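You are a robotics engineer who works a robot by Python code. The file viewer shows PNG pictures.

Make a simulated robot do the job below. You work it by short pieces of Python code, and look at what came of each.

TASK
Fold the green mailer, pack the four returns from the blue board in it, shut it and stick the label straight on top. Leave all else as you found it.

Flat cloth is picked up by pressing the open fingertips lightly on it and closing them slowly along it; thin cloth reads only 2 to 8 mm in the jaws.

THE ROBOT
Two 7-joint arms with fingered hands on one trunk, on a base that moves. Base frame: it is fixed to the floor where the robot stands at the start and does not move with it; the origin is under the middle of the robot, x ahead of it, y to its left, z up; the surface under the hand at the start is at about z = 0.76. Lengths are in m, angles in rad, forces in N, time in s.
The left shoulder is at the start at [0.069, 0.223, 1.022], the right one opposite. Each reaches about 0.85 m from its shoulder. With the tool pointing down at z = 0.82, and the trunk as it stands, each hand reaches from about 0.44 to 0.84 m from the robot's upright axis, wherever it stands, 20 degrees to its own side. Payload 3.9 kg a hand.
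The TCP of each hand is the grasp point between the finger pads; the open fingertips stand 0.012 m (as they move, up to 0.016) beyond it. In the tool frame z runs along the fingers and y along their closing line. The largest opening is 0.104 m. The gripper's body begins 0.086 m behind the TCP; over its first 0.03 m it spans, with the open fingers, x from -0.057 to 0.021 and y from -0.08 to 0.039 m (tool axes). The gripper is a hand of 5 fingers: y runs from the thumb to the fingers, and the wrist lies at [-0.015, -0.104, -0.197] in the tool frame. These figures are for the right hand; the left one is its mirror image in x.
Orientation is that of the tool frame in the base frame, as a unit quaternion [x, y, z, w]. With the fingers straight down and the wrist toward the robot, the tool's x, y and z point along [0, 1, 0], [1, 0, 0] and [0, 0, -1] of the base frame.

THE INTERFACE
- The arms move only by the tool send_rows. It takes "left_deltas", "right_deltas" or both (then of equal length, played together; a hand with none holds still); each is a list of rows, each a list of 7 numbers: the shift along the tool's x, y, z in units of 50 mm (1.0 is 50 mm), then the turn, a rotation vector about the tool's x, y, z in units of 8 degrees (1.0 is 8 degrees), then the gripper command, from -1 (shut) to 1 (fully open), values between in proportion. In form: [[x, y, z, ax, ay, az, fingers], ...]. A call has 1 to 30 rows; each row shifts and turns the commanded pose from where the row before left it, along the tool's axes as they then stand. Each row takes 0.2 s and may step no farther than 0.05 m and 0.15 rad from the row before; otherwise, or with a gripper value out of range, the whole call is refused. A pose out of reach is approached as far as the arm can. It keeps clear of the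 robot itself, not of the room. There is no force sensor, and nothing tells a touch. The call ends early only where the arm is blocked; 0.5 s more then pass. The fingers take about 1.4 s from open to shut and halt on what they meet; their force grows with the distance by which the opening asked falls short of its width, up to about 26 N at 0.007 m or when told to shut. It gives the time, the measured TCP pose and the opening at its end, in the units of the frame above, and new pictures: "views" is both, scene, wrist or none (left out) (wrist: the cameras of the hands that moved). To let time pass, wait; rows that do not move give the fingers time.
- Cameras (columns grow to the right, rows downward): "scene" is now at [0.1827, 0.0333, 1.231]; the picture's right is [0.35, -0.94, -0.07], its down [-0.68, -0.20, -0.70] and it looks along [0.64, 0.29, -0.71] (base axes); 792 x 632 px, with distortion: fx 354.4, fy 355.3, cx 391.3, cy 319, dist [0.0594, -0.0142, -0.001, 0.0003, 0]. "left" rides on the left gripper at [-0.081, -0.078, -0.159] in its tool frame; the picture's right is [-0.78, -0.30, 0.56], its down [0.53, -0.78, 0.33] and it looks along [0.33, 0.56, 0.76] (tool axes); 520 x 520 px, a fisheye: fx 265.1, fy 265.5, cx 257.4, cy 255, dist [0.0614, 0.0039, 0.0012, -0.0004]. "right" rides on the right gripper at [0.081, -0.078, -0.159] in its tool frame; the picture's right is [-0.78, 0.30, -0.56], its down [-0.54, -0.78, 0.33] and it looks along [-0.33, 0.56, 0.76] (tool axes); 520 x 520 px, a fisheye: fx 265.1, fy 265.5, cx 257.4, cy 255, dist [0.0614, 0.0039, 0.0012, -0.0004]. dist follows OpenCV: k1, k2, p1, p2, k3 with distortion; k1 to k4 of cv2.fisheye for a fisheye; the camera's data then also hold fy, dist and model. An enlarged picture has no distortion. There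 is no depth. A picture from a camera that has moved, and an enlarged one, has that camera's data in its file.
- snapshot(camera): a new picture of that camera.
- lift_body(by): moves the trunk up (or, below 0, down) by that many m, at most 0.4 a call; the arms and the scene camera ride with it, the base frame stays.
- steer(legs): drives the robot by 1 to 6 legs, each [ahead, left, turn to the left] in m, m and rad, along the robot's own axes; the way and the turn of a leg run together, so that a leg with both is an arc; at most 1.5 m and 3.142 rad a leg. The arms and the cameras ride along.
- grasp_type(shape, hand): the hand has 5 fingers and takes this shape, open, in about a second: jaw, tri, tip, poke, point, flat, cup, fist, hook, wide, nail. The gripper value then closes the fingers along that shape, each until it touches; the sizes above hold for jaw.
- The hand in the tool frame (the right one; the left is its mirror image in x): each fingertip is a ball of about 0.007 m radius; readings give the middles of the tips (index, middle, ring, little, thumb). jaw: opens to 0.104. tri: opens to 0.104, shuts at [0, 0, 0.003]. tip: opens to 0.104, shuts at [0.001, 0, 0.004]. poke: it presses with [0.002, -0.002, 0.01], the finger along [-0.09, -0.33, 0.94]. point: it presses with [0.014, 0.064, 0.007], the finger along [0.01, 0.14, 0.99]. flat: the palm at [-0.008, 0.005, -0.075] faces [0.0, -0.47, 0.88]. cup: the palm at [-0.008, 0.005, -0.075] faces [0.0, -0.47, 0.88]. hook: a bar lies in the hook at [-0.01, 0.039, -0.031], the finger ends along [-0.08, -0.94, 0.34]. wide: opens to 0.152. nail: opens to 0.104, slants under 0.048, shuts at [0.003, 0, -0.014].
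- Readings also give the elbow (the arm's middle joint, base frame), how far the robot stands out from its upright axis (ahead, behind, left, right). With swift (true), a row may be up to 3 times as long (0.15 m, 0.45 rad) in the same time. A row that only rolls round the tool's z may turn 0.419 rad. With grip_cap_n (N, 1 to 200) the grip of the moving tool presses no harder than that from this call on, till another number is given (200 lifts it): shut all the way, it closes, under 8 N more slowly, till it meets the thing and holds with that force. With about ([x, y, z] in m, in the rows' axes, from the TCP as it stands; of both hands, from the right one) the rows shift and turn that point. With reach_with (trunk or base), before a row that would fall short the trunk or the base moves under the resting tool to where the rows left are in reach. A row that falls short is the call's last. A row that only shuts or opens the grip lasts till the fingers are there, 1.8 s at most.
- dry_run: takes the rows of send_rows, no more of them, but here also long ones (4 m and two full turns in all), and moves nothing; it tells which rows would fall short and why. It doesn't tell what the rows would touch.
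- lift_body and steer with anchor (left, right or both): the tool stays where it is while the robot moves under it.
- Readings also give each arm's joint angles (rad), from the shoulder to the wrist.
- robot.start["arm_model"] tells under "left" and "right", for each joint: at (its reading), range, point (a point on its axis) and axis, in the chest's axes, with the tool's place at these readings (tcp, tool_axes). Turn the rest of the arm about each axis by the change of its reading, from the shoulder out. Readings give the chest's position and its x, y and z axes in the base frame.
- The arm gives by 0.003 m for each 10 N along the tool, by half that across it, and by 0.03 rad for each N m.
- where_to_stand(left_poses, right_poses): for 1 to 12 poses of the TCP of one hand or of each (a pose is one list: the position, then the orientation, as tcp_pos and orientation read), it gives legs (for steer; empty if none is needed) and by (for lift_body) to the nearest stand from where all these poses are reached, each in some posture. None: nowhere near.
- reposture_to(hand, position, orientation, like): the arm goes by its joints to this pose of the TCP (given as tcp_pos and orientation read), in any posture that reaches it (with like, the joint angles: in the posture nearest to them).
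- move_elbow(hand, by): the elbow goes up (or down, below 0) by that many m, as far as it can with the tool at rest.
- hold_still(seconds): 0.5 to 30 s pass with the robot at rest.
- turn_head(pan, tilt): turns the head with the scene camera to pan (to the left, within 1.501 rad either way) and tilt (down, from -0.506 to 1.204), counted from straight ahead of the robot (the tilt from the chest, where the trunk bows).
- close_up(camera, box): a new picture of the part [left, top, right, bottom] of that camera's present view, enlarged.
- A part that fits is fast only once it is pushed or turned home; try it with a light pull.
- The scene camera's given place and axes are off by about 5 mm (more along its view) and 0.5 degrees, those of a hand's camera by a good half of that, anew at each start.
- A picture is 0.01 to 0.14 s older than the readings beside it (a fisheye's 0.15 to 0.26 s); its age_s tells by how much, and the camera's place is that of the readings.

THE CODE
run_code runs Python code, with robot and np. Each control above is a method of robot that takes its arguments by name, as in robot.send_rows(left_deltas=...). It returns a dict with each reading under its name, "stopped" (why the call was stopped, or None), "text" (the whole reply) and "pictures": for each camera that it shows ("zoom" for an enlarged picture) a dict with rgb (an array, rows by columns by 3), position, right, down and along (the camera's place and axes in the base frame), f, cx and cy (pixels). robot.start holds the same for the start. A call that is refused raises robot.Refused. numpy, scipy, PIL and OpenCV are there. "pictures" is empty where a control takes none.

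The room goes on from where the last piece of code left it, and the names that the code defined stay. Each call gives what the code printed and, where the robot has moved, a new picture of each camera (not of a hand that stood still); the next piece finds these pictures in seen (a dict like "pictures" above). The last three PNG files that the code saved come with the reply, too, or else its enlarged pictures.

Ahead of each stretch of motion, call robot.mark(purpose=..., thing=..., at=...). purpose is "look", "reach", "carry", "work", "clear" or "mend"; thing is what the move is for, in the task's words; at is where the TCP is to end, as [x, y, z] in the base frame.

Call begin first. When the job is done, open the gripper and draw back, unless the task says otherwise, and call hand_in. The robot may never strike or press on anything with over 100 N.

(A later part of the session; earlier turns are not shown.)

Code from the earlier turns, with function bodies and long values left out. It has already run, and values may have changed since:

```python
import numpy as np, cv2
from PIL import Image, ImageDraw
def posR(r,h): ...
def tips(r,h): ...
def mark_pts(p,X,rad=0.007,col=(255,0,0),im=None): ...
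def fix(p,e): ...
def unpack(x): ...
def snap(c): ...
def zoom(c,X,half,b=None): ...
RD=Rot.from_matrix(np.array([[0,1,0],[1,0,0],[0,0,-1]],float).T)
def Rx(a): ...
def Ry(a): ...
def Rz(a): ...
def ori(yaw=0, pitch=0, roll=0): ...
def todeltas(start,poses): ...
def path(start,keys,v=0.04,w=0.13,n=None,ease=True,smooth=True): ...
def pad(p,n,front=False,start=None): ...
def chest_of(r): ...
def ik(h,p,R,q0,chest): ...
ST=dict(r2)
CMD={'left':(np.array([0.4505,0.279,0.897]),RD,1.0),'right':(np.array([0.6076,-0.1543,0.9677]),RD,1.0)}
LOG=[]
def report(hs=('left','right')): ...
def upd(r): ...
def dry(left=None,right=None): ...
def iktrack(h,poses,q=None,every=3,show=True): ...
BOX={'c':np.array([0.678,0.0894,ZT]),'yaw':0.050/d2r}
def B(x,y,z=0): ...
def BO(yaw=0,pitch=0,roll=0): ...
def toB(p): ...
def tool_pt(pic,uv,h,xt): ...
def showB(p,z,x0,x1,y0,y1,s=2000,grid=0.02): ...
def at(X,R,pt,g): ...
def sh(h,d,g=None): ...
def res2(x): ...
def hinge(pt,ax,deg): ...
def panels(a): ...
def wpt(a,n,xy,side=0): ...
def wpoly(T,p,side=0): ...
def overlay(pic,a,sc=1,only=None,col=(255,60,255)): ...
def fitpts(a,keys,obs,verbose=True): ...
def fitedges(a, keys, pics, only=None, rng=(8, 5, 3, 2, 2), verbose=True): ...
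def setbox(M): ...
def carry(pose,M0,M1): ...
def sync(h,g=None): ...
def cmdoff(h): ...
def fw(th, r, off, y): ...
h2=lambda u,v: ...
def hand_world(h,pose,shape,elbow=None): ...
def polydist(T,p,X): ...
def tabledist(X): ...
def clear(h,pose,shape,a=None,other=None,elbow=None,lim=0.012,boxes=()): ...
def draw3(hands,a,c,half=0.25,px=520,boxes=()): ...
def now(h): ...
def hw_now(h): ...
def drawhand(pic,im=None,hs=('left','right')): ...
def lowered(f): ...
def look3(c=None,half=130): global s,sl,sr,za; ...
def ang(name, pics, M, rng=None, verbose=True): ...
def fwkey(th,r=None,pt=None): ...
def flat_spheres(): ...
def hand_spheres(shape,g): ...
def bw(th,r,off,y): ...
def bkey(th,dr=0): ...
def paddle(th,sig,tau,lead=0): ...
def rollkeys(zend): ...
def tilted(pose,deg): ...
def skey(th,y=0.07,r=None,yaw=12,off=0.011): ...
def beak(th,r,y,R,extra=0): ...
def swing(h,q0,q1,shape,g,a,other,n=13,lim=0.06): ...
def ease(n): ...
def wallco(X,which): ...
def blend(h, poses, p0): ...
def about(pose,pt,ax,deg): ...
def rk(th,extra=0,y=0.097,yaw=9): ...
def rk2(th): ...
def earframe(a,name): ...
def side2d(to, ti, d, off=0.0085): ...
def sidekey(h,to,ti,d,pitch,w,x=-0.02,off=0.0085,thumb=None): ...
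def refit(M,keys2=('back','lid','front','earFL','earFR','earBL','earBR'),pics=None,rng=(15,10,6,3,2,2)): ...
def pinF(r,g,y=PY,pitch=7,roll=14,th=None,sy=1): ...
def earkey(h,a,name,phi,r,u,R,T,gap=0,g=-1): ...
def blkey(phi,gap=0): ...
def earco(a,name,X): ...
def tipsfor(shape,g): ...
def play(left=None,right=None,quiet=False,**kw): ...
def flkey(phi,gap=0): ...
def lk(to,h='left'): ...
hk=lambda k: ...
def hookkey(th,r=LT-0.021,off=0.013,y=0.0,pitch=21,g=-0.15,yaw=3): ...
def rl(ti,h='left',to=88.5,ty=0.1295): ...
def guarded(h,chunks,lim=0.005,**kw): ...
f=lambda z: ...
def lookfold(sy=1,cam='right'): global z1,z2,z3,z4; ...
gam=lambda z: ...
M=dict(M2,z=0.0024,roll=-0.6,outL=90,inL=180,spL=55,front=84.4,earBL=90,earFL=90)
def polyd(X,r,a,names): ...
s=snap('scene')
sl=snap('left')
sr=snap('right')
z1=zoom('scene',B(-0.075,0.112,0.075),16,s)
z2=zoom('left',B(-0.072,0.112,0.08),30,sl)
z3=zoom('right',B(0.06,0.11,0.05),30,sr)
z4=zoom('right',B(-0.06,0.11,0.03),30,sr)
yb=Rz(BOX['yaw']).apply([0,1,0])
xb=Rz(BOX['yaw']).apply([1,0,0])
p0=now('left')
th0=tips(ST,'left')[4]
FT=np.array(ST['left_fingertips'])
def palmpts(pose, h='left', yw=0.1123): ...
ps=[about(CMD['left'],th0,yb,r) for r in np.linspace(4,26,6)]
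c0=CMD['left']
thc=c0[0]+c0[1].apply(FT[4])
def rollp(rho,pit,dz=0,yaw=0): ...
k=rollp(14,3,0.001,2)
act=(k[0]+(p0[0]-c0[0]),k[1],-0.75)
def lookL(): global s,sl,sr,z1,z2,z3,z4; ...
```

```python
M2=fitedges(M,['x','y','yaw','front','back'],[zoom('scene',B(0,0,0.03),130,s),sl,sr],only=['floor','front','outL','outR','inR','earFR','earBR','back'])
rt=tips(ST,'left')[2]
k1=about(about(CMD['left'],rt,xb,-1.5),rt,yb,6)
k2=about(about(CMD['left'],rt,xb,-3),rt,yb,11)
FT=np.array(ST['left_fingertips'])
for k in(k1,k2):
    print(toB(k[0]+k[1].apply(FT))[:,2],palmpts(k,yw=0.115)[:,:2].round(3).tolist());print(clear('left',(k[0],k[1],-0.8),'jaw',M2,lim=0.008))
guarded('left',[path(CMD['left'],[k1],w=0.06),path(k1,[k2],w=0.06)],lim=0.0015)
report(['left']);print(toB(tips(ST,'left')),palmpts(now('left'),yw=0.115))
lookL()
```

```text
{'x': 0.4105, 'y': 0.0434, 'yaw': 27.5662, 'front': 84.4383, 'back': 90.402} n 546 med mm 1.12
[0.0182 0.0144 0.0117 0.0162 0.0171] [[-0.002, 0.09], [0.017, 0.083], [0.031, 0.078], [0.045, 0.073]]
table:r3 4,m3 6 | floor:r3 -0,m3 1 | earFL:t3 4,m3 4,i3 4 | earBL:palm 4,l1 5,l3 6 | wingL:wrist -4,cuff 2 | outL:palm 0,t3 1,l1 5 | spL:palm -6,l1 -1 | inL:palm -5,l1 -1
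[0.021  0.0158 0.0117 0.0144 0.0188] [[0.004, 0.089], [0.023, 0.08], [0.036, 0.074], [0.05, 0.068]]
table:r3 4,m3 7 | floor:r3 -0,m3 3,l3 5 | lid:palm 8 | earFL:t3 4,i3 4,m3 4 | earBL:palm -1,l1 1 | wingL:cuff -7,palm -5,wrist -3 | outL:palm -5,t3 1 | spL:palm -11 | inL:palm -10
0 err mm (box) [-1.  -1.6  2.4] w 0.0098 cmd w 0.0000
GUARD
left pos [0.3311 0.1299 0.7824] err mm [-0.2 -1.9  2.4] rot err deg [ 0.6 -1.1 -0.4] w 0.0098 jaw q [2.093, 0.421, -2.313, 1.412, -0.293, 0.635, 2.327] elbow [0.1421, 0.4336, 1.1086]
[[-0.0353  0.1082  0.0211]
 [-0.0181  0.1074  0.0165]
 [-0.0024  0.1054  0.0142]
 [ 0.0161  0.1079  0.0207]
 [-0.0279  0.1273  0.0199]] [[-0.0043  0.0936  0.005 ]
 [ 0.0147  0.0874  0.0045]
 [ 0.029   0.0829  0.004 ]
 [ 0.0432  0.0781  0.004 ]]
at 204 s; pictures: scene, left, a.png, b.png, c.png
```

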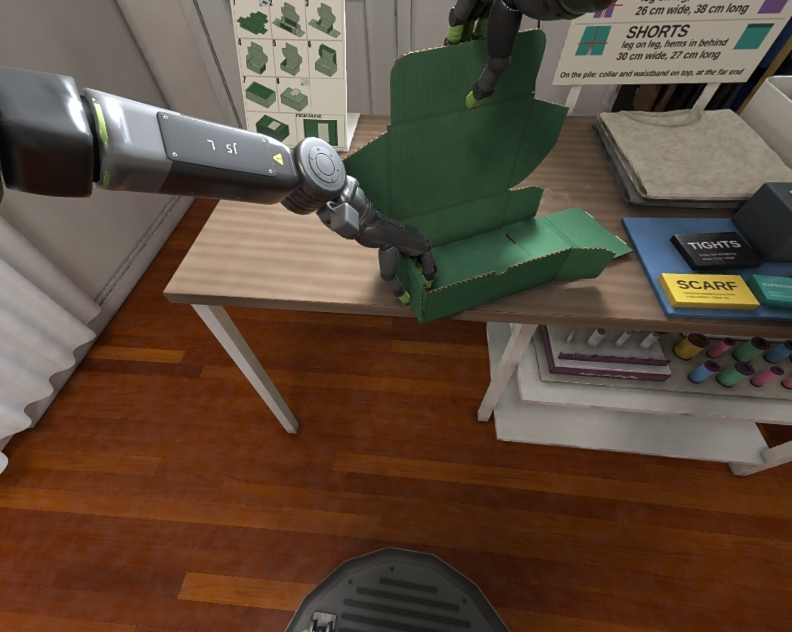

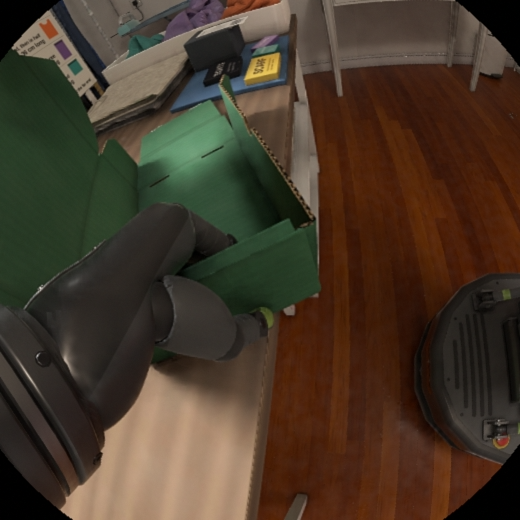

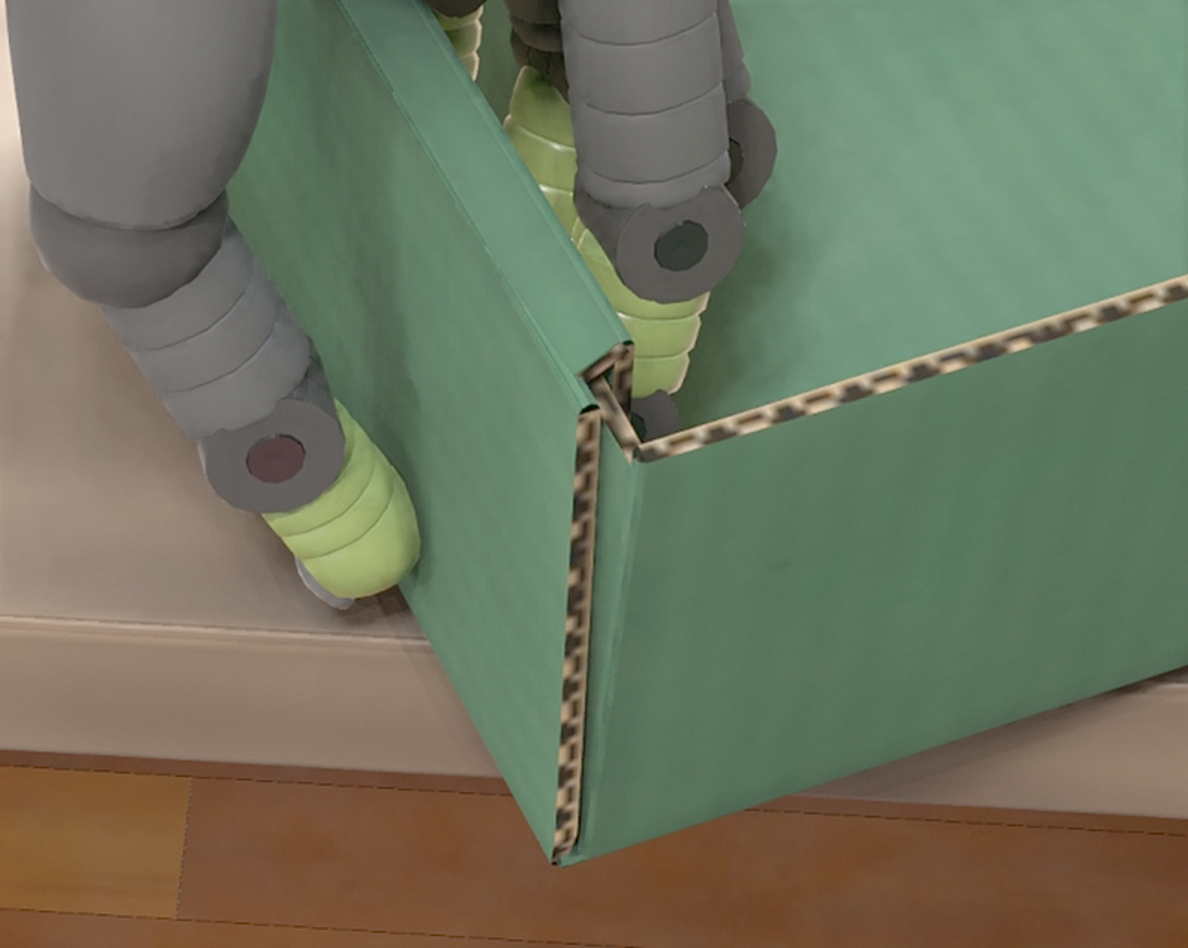

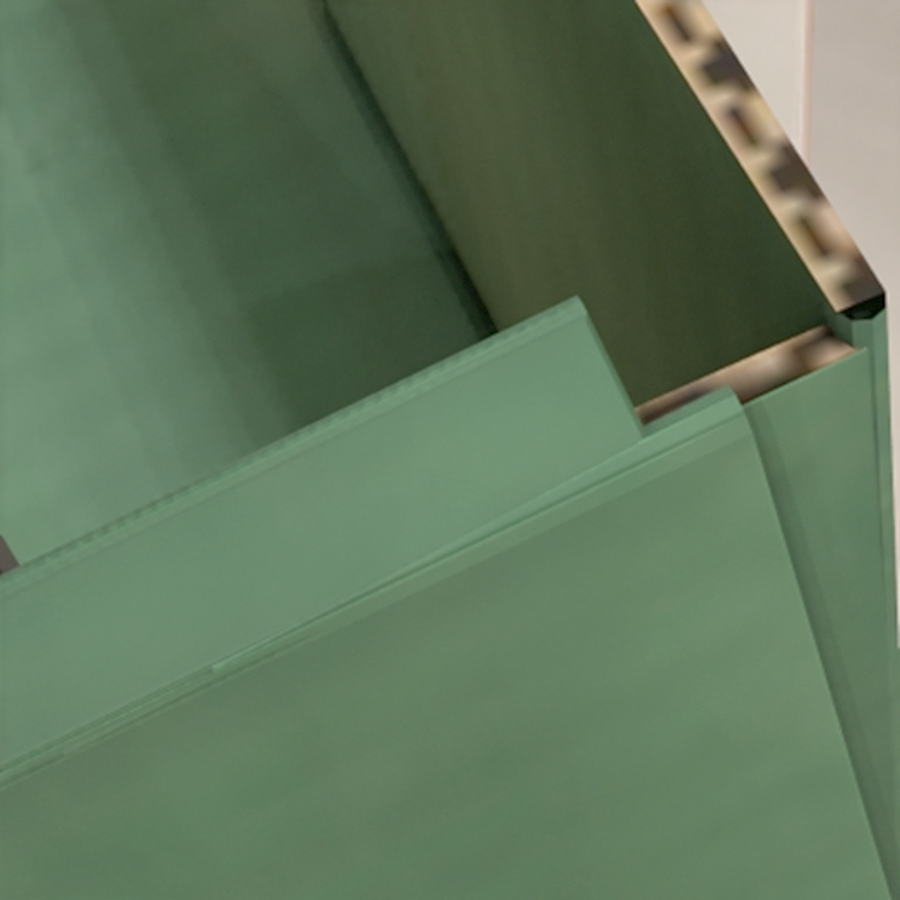

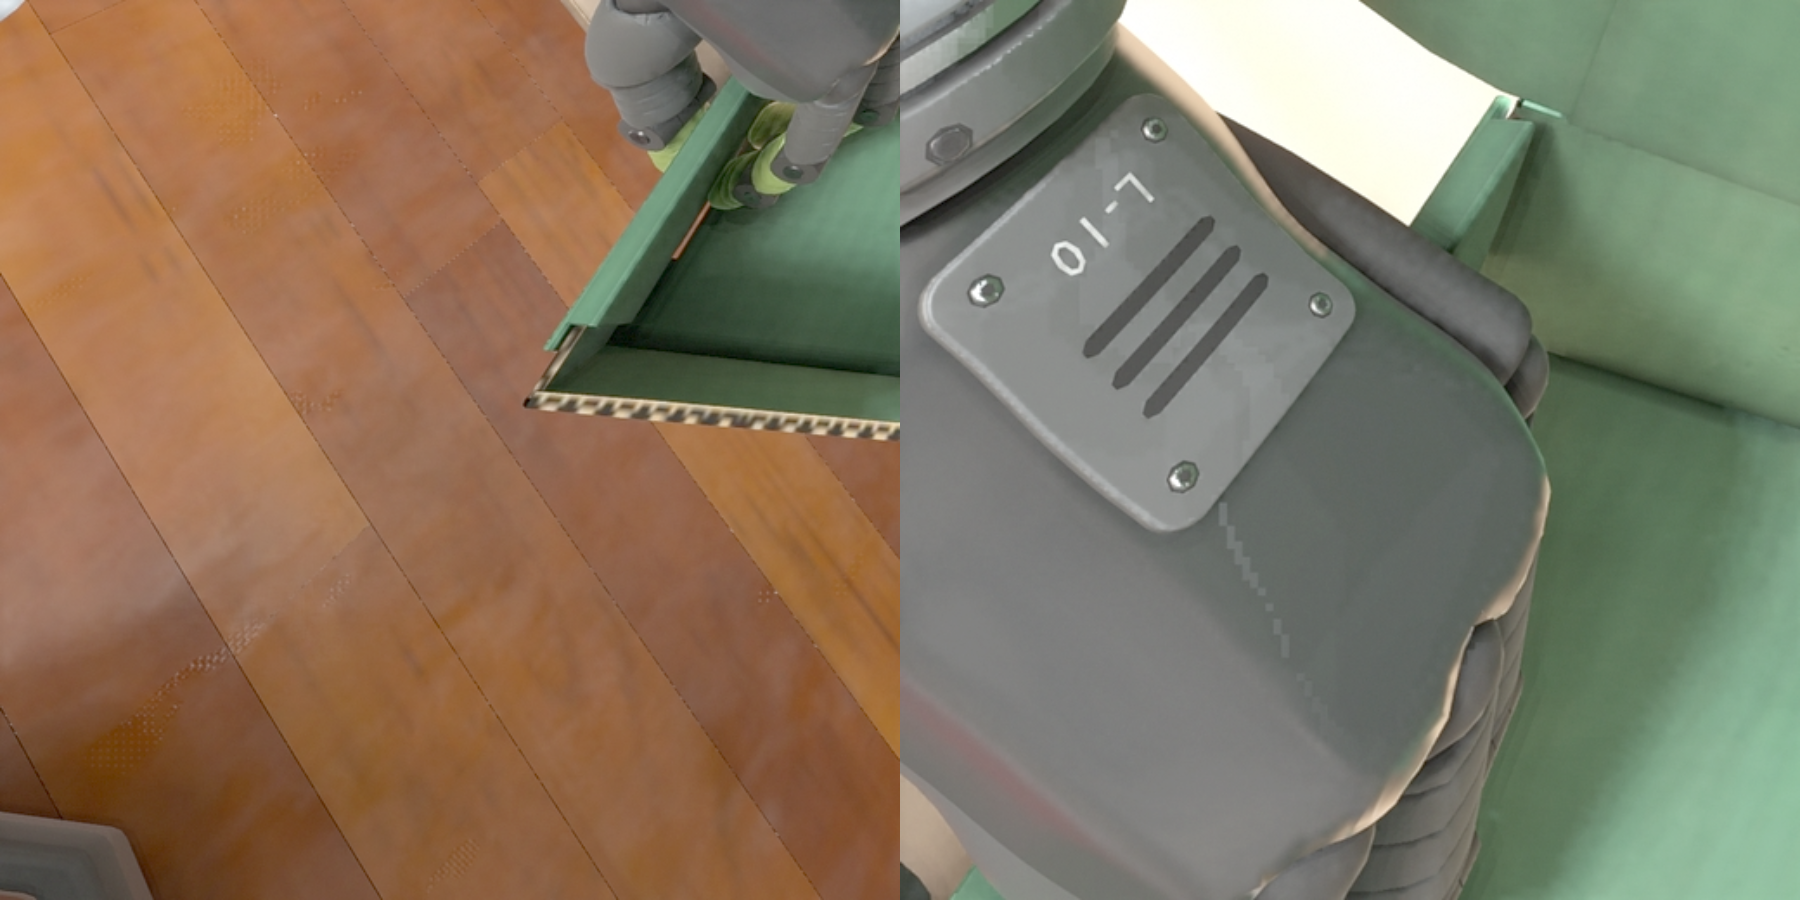

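```python
za=zoom('scene',B(0,0,0.03),130,s);zb=zoom('scene',B(-0.05,0.08,0.04),50,s);zc=zoom('right',B(-0.05,0.08,0.03),70,sr);zd=zoom('left',B(-0.06,0.10,0.05),110,sl)
M3=fitedges(M2,['x','y','z','yaw','tilt','roll','front','back','outL'],[za,zb,zc,zd],only=['floor','front','outL','outR','inR','earFR','earBR','back'])
overlay(zb,M3,1.5).save('a.png');overlay(zd,M3,1.8).save('b.png')
T0=panels(M3)['floor'][0]
inb=lambda X,T=None:(np.atleast_2d(X)-(T0 if T is None else T)[:3,3])@(T0 if T is None else T)[:3,:3]
print(inb(tips(ST,'left')))
print(clear('left',(*posR(ST,'left'),-0.8),'jaw',M3,lim=0.008))
Image.fromarray(gam(zoom('scene',B(0.02,0.15,0.12),70,s))).resize((1188,948),Image.BICUBIC).save('c.png')
```

```text
{'x': 0.4118, 'y': 0.0437, 'z': 0.0067, 'yaw': 28.3016, 'tilt': 2.2557, 'roll': -0.2206, 'front': 83.4206, 'back': 91.0214, 'outL': 92.3924} n 454 med mm 0.68
[[-0.0378  0.1034  0.0133]
 [-0.0205  0.1027  0.0094]
 [-0.0047  0.1007  0.0077]
 [ 0.0136  0.1031  0.0149]
 [-0.0304  0.1226  0.0125]]
table:r3 7 | floor:r3 -3,m3 -2,i3 3 | earFL:t3 3,i3 5,m3 5 | earBL:palm 6,l1 7,l3 8 | wingL:wrist -1 | outL:palm -0,t3 0,l1 4 | spL:palm -6,l1 -2 | inL:palm -5,l1 -3
at 204 s; pictures: a.png, b.png, c.png
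```

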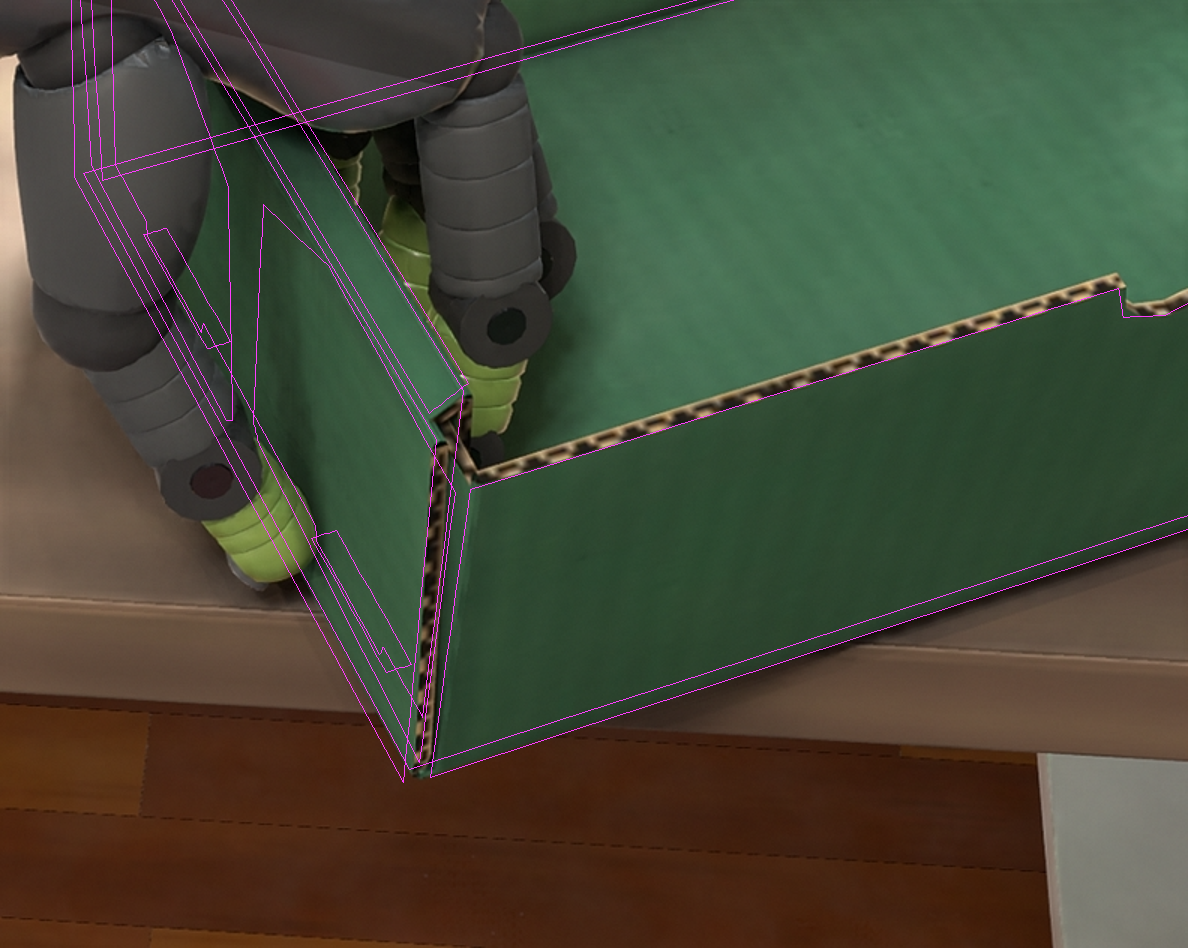

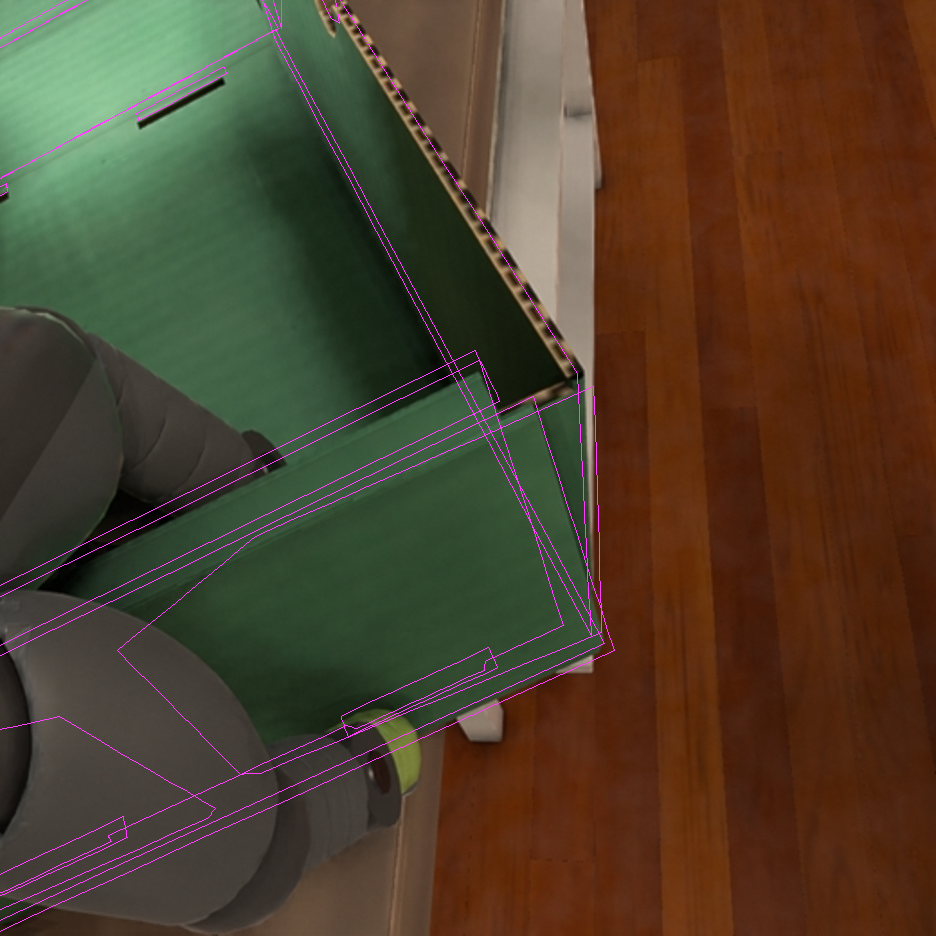

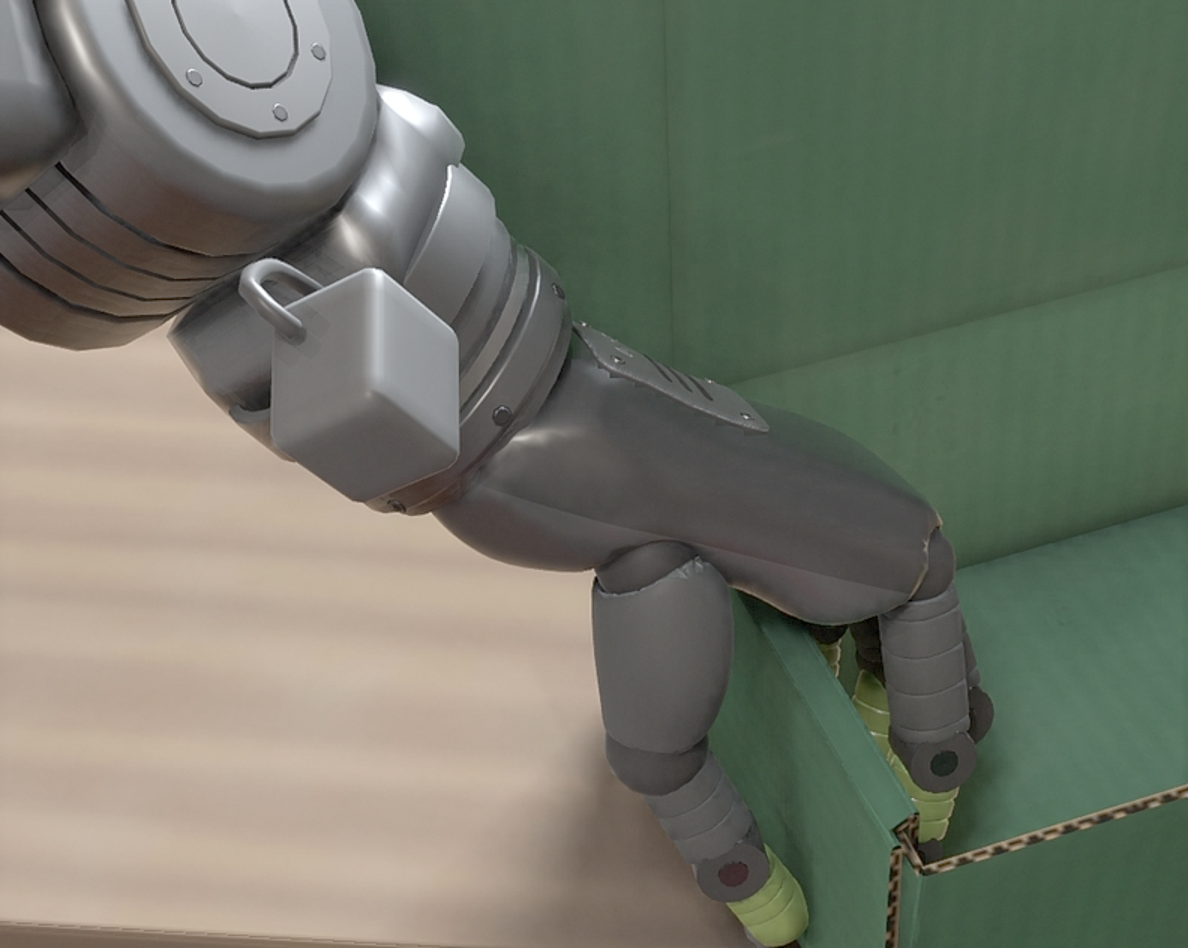

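```python
pp=B(0.03,0.116,0.086)
k1=about(CMD['left'],pp,yb,1.5);k1=(k1[0]+[0,0,-0.007],k1[1],-1)
robot.mark(purpose='work',thing='top of the left inner wall',at=[float(v) for v in k1[0]])
guarded('left',[path(CMD['left'],[k1],v=0.003)],lim=0.012,grip_cap_n=5)
report(['left']);print(toB(tips(ST,'left')),np.array(ST['left_fingertips']),palmpts(now('left'),yw=0.116))
lookL()
```

```text
0 err mm (box) [ 0.9 -1.9  5.5] w 0.0082 cmd w 0.0000
left pos [0.3315 0.1297 0.78  ] err mm [ 1.7 -1.3  5.5] rot err deg [ 0.9 -1.6 -0.7] w 0.0082 jaw q [2.079, 0.415, -2.309, 1.398, -0.288, 0.648, 2.325] elbow [0.1495, 0.435, 1.1032]
[[-0.0351  0.1078  0.0188]
 [-0.0191  0.1051  0.0132]
 [-0.0023  0.105   0.0114]
 [ 0.0164  0.1061  0.0178]
 [-0.0279  0.1283  0.0166]] [[-0.006   0.0107  0.0036]
 [ 0.011   0.013   0.0036]
 [ 0.0274  0.0128 -0.0003]
 [ 0.0429  0.0114 -0.0126]
 [ 0.001  -0.0099  0.0031]] [[-0.0028  0.0915  0.0035]
 [ 0.0162  0.0851  0.003 ]
 [ 0.0304  0.0803  0.0025]
 [ 0.0446  0.0756  0.002 ]]
at 205 s; pictures: scene, a.png, b.png, c.png
```

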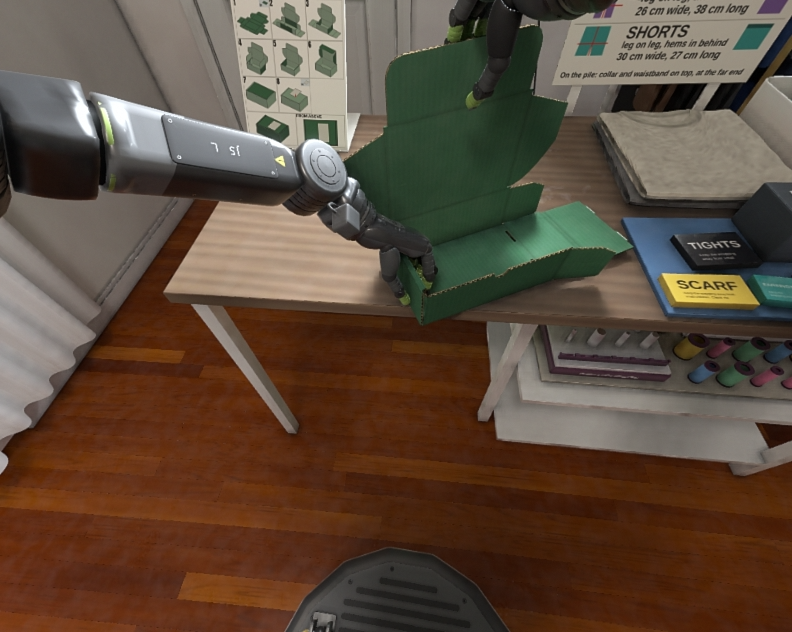

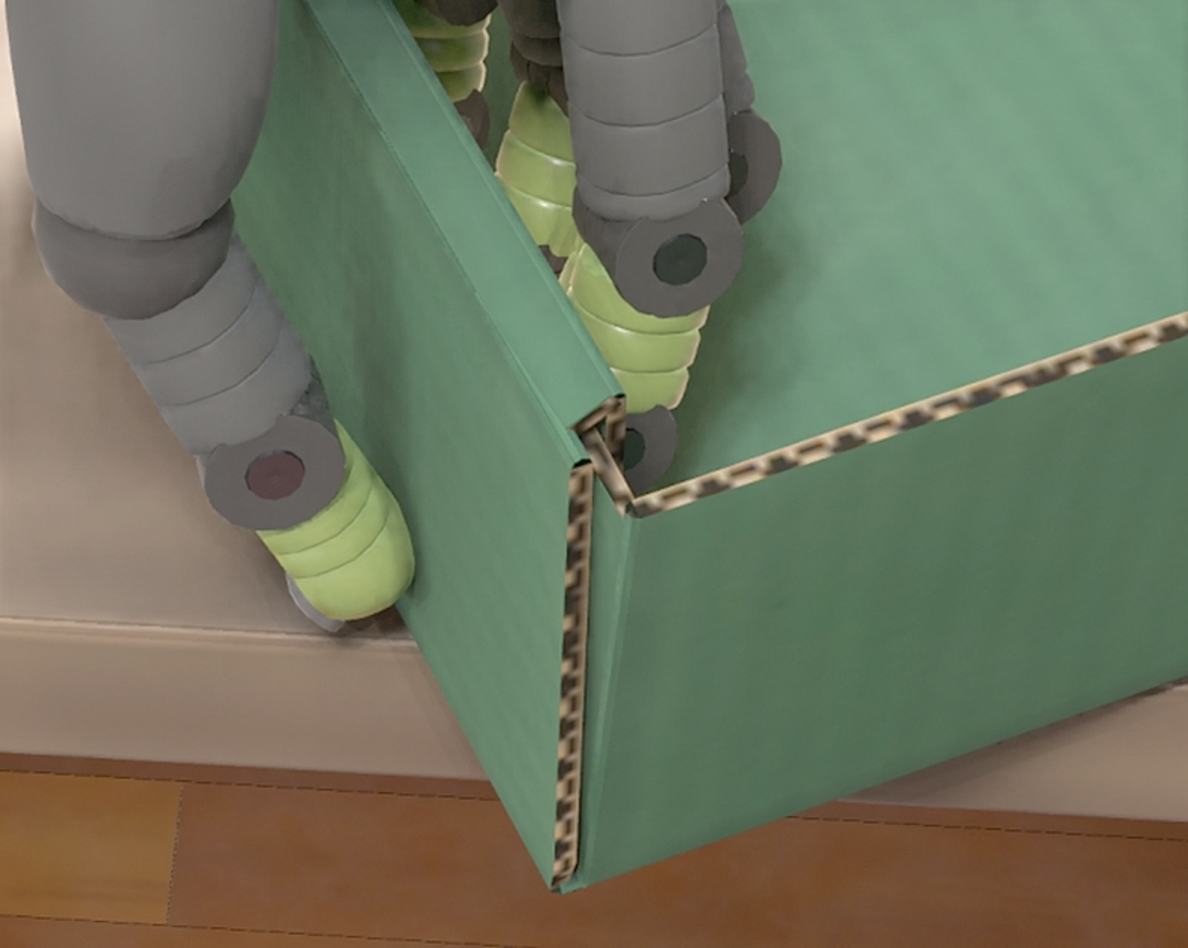

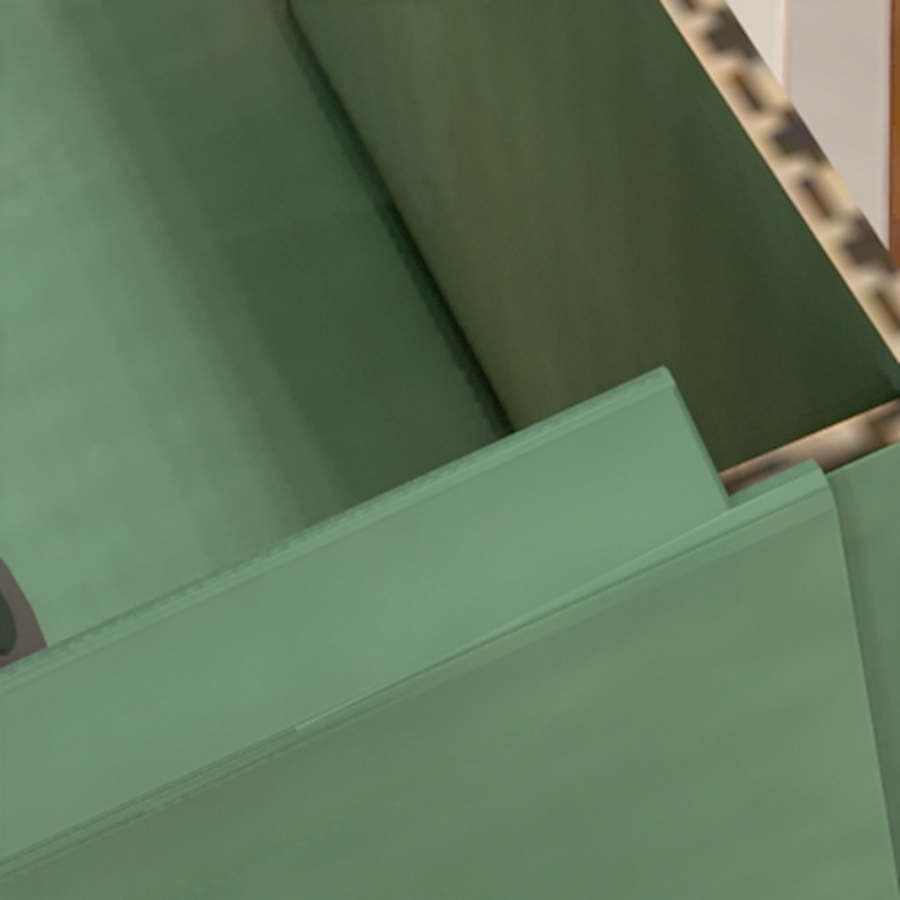

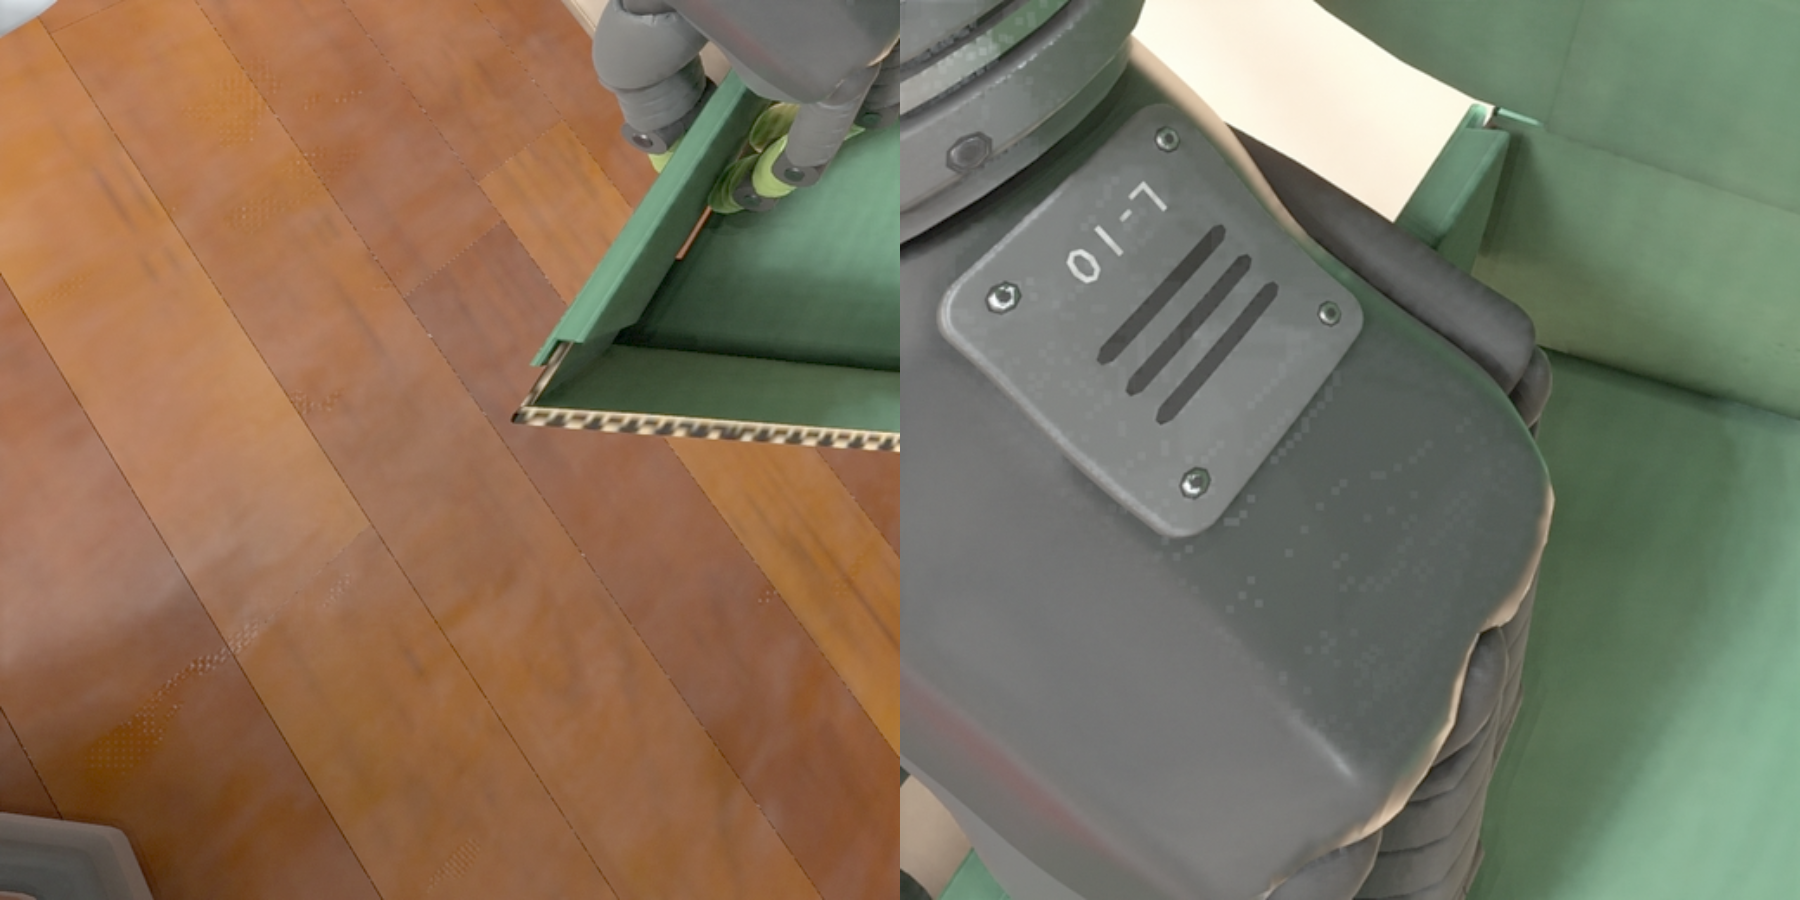

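```python
tt=tips(ST,'left')[4]
k1=about(about(CMD['left'],pp,yb,1.5),tt,xb,2.5);k1=(k1[0]+[0,0,-0.0055],k1[1],-1)
guarded('left',[path(CMD['left'],[k1],v=0.002)],lim=0.015)
report(['left']);print(toB(tips(ST,'left')),np.array(ST['left_fingertips']),palmpts(now('left'),yw=0.116))
lookL()
```

```text
0 err mm (box) [ 1.4 -3.8 10.3] w 0.0073 cmd w 0.0000
left pos [0.3312 0.1274 0.7806] err mm [ 3.1 -2.7 10.3] rot err deg [ 1.  -2.7 -0.7] w 0.0073 jaw q [2.061, 0.405, -2.276, 1.365, -0.354, 0.691, 2.398] elbow [0.146, 0.4296, 1.1005]
[[-0.0364  0.106   0.0191]
 [-0.0197  0.1054  0.0133]
 [-0.0032  0.1049  0.012 ]
 [ 0.0151  0.1044  0.0176]
 [-0.0293  0.1265  0.0175]] [[-0.006   0.0107  0.0036]
 [ 0.0117  0.0111  0.0033]
 [ 0.0276  0.0113 -0.0011]
 [ 0.0429  0.0114 -0.0126]
 [ 0.001  -0.0099  0.0031]] [[-0.0026  0.0941 -0.001 ]
 [ 0.0163  0.0875 -0.0015]
 [ 0.0304  0.0824 -0.0015]
 [ 0.0445  0.0772 -0.0015]]
at 207 s; pictures: scene, a.png, b.png, c.png
```

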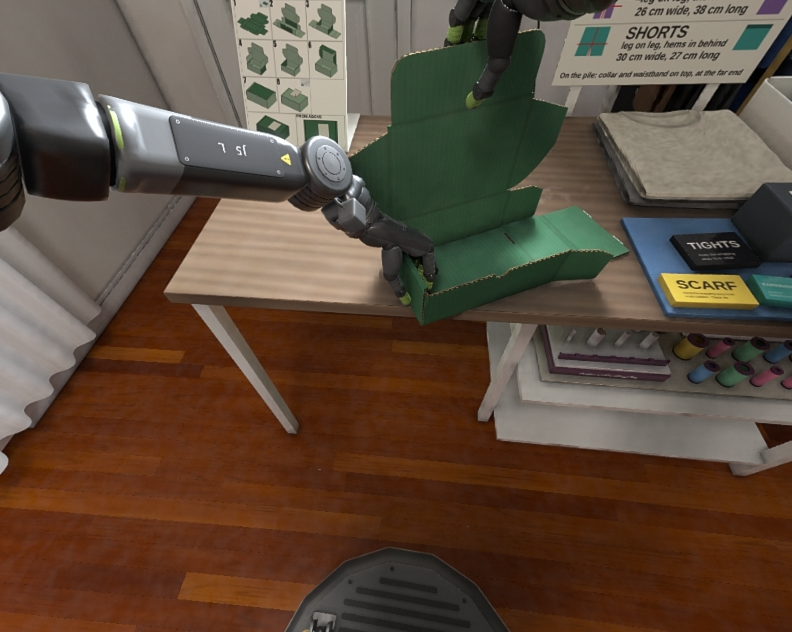

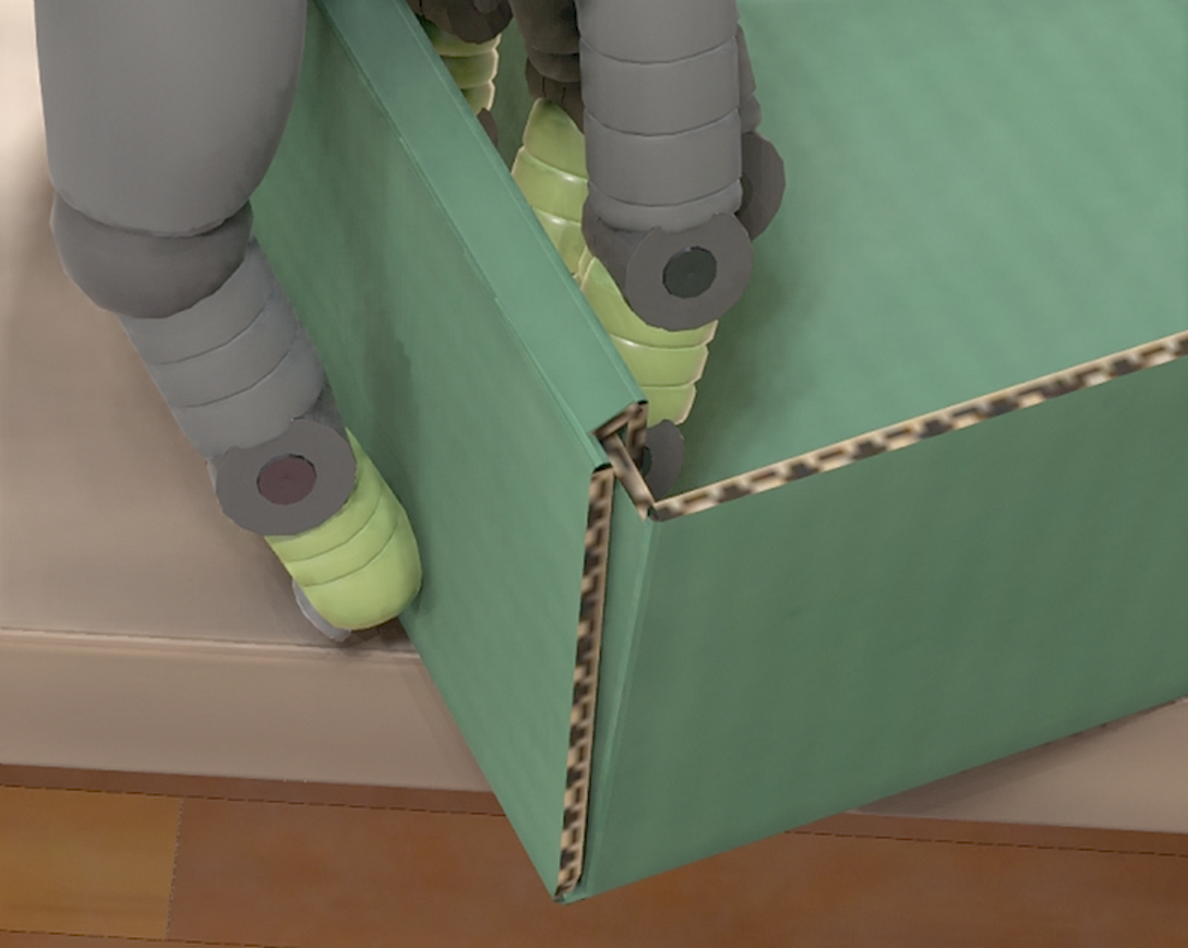

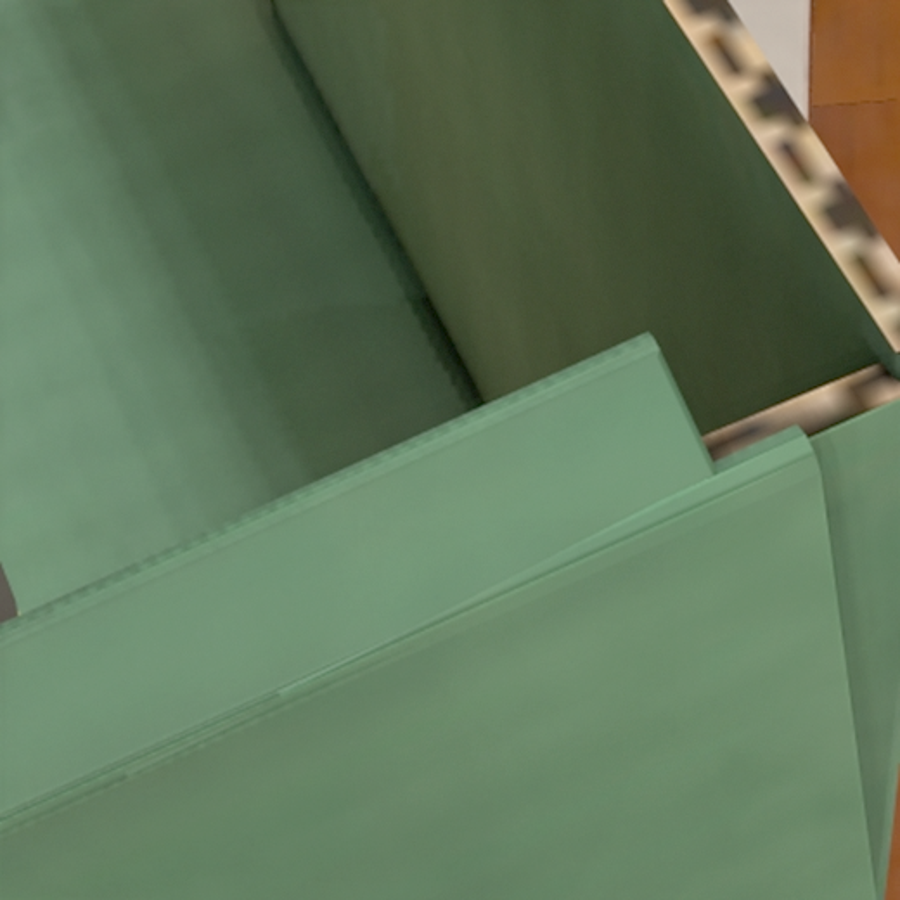

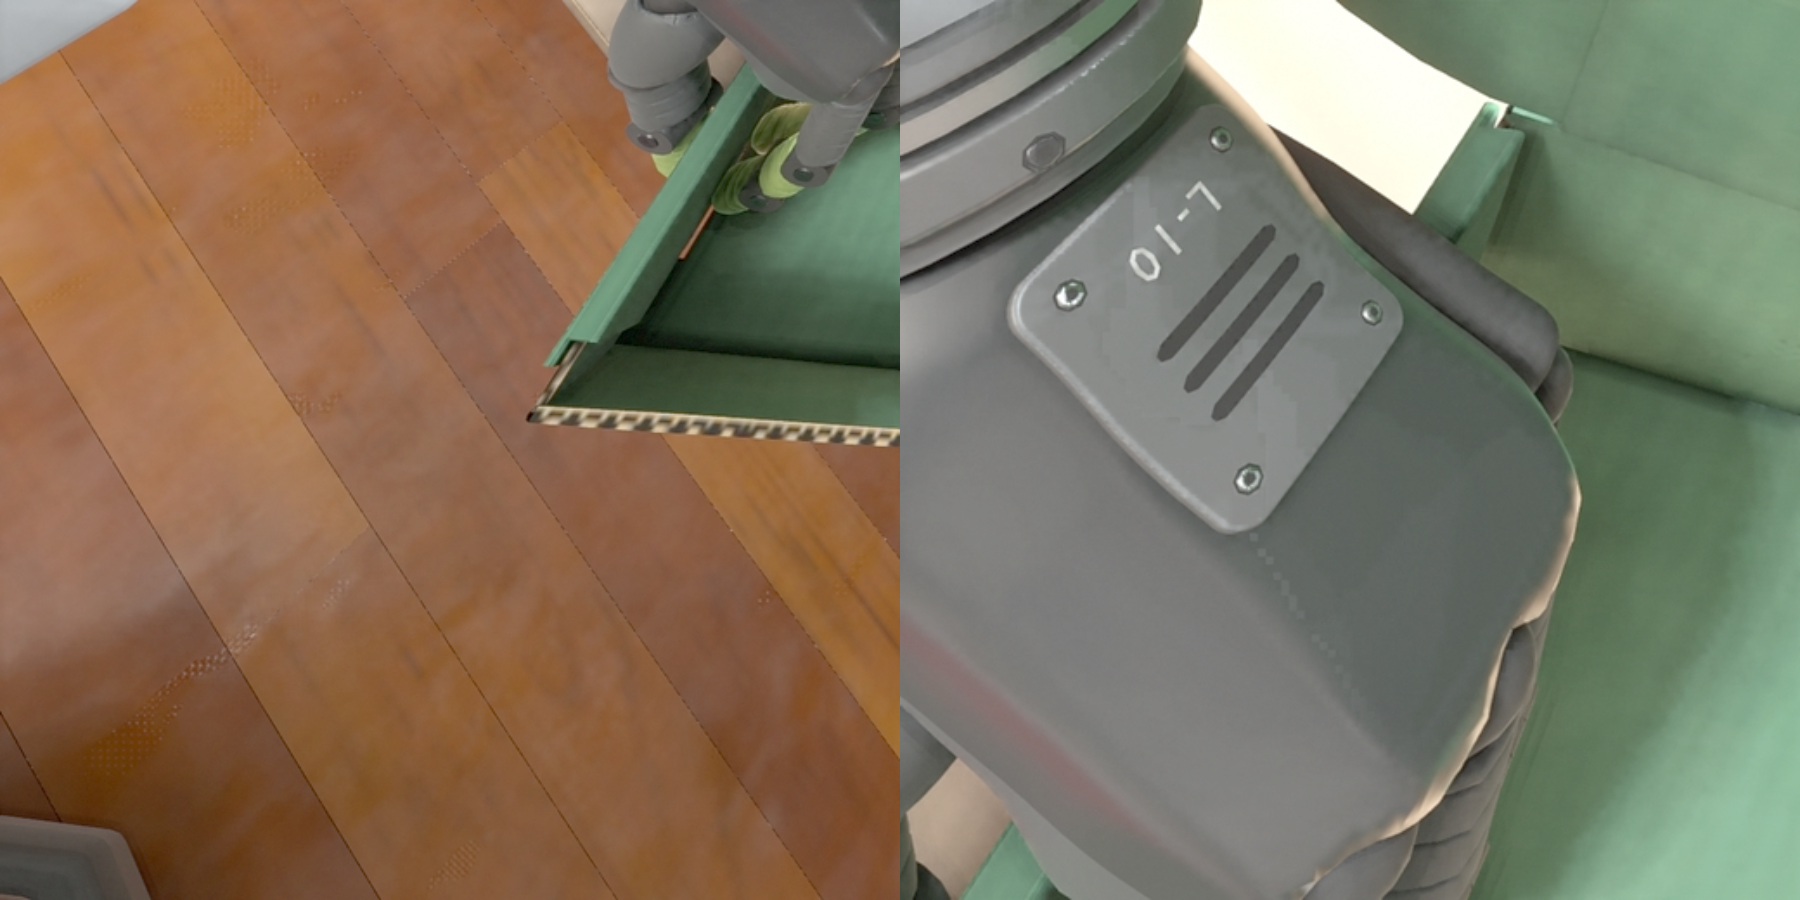

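```python
za=zoom('scene',B(0,0,0.03),130,s);zb=zoom('scene',B(-0.05,0.08,0.04),50,s);zc=zoom('right',B(-0.05,0.08,0.03),70,sr);zd=zoom('left',B(-0.06,0.10,0.05),110,sl)
M3=fitedges(dict(M3,tilt=0,z=0.002),['x','y','z','yaw','tilt','roll','front','back','outL','lid','flap'],[za,zb,zc,zd],only=['floor','front','outL','outR','inR','earFR','earBR','back','lid','flap','wing'])
M3b=fitedges(dict(M3,tilt=0,z=0.0,roll=0,outL=90),['x','y','yaw','front','back','lid','flap'],[za,zb,zc,zd],only=['floor','front','outL','outR','inR','earFR','earBR','back','lid','flap','wing'])
ze=zoom('right',B(-0.05,0.112,0.003),12,sr)
Image.fromarray(np.hstack([cv2.resize(gam(ze),(900,900),interpolation=cv2.INTER_CUBIC),cv2.resize(np.array(overlay(dict(ze,rgb=gam(ze)),M3,1,only=['slot','inL'])),(900,900))])).save('a.png')
print(toB(sr['position']))
print([ (round(r['clock'],1),r['right_joint angles']) for r in LOG[-17:-12]])
print((Rz(-BOX['yaw'])*CMD['right'][1]*RD.inv()).as_euler('zyx',degrees=True),toB(tips(ST,'right')))
```

```text
{'x': 0.4147, 'y': 0.0434, 'z': 0.0022, 'yaw': 28.8506, 'tilt': -0.3489, 'roll': -0.425, 'front': 84.7973, 'back': 89.3301, 'outL': 88.7349, 'lid': 0.6704, 'flap': -2.1103} n 480 med mm 0.62
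{'x': 0.4158, 'y': 0.0432, 'yaw': 29.3174, 'front': 84.2075, 'back': 88.6542, 'lid': 0.8986, 'flap': -2.1103} n 452 med mm 0.88
[-0.0626  0.0824  0.402 ]
[(179.3, [2.03, 0.759, -2.108, 1.758, 1.545, -0.391, 0.536]), (181.5, [2.023, 0.756, -2.108, 1.752, 1.546, -0.387, 0.531]), (184.0, [2.03, 0.759, -2.108, 1.761, 1.543, -0.391, 0.539]), (188.7, [2.361, 0.412, -1.995, 1.403, 1.662, -0.552, 0.703]), (190.0, [2.347, 0.396, -1.984, 1.375, 1.676, -0.559, 0.681])]
[  0.4332 -20.9426   8.155 ] [[ 0.0925  0.023   0.2801]
 [ 0.0933  0.0064  0.2777]
 [ 0.0919 -0.0099  0.2797]
 [ 0.0907 -0.0267  0.2892]
 [ 0.0369  0.0205  0.2587]]
at 207 s; pictures: a.png
```

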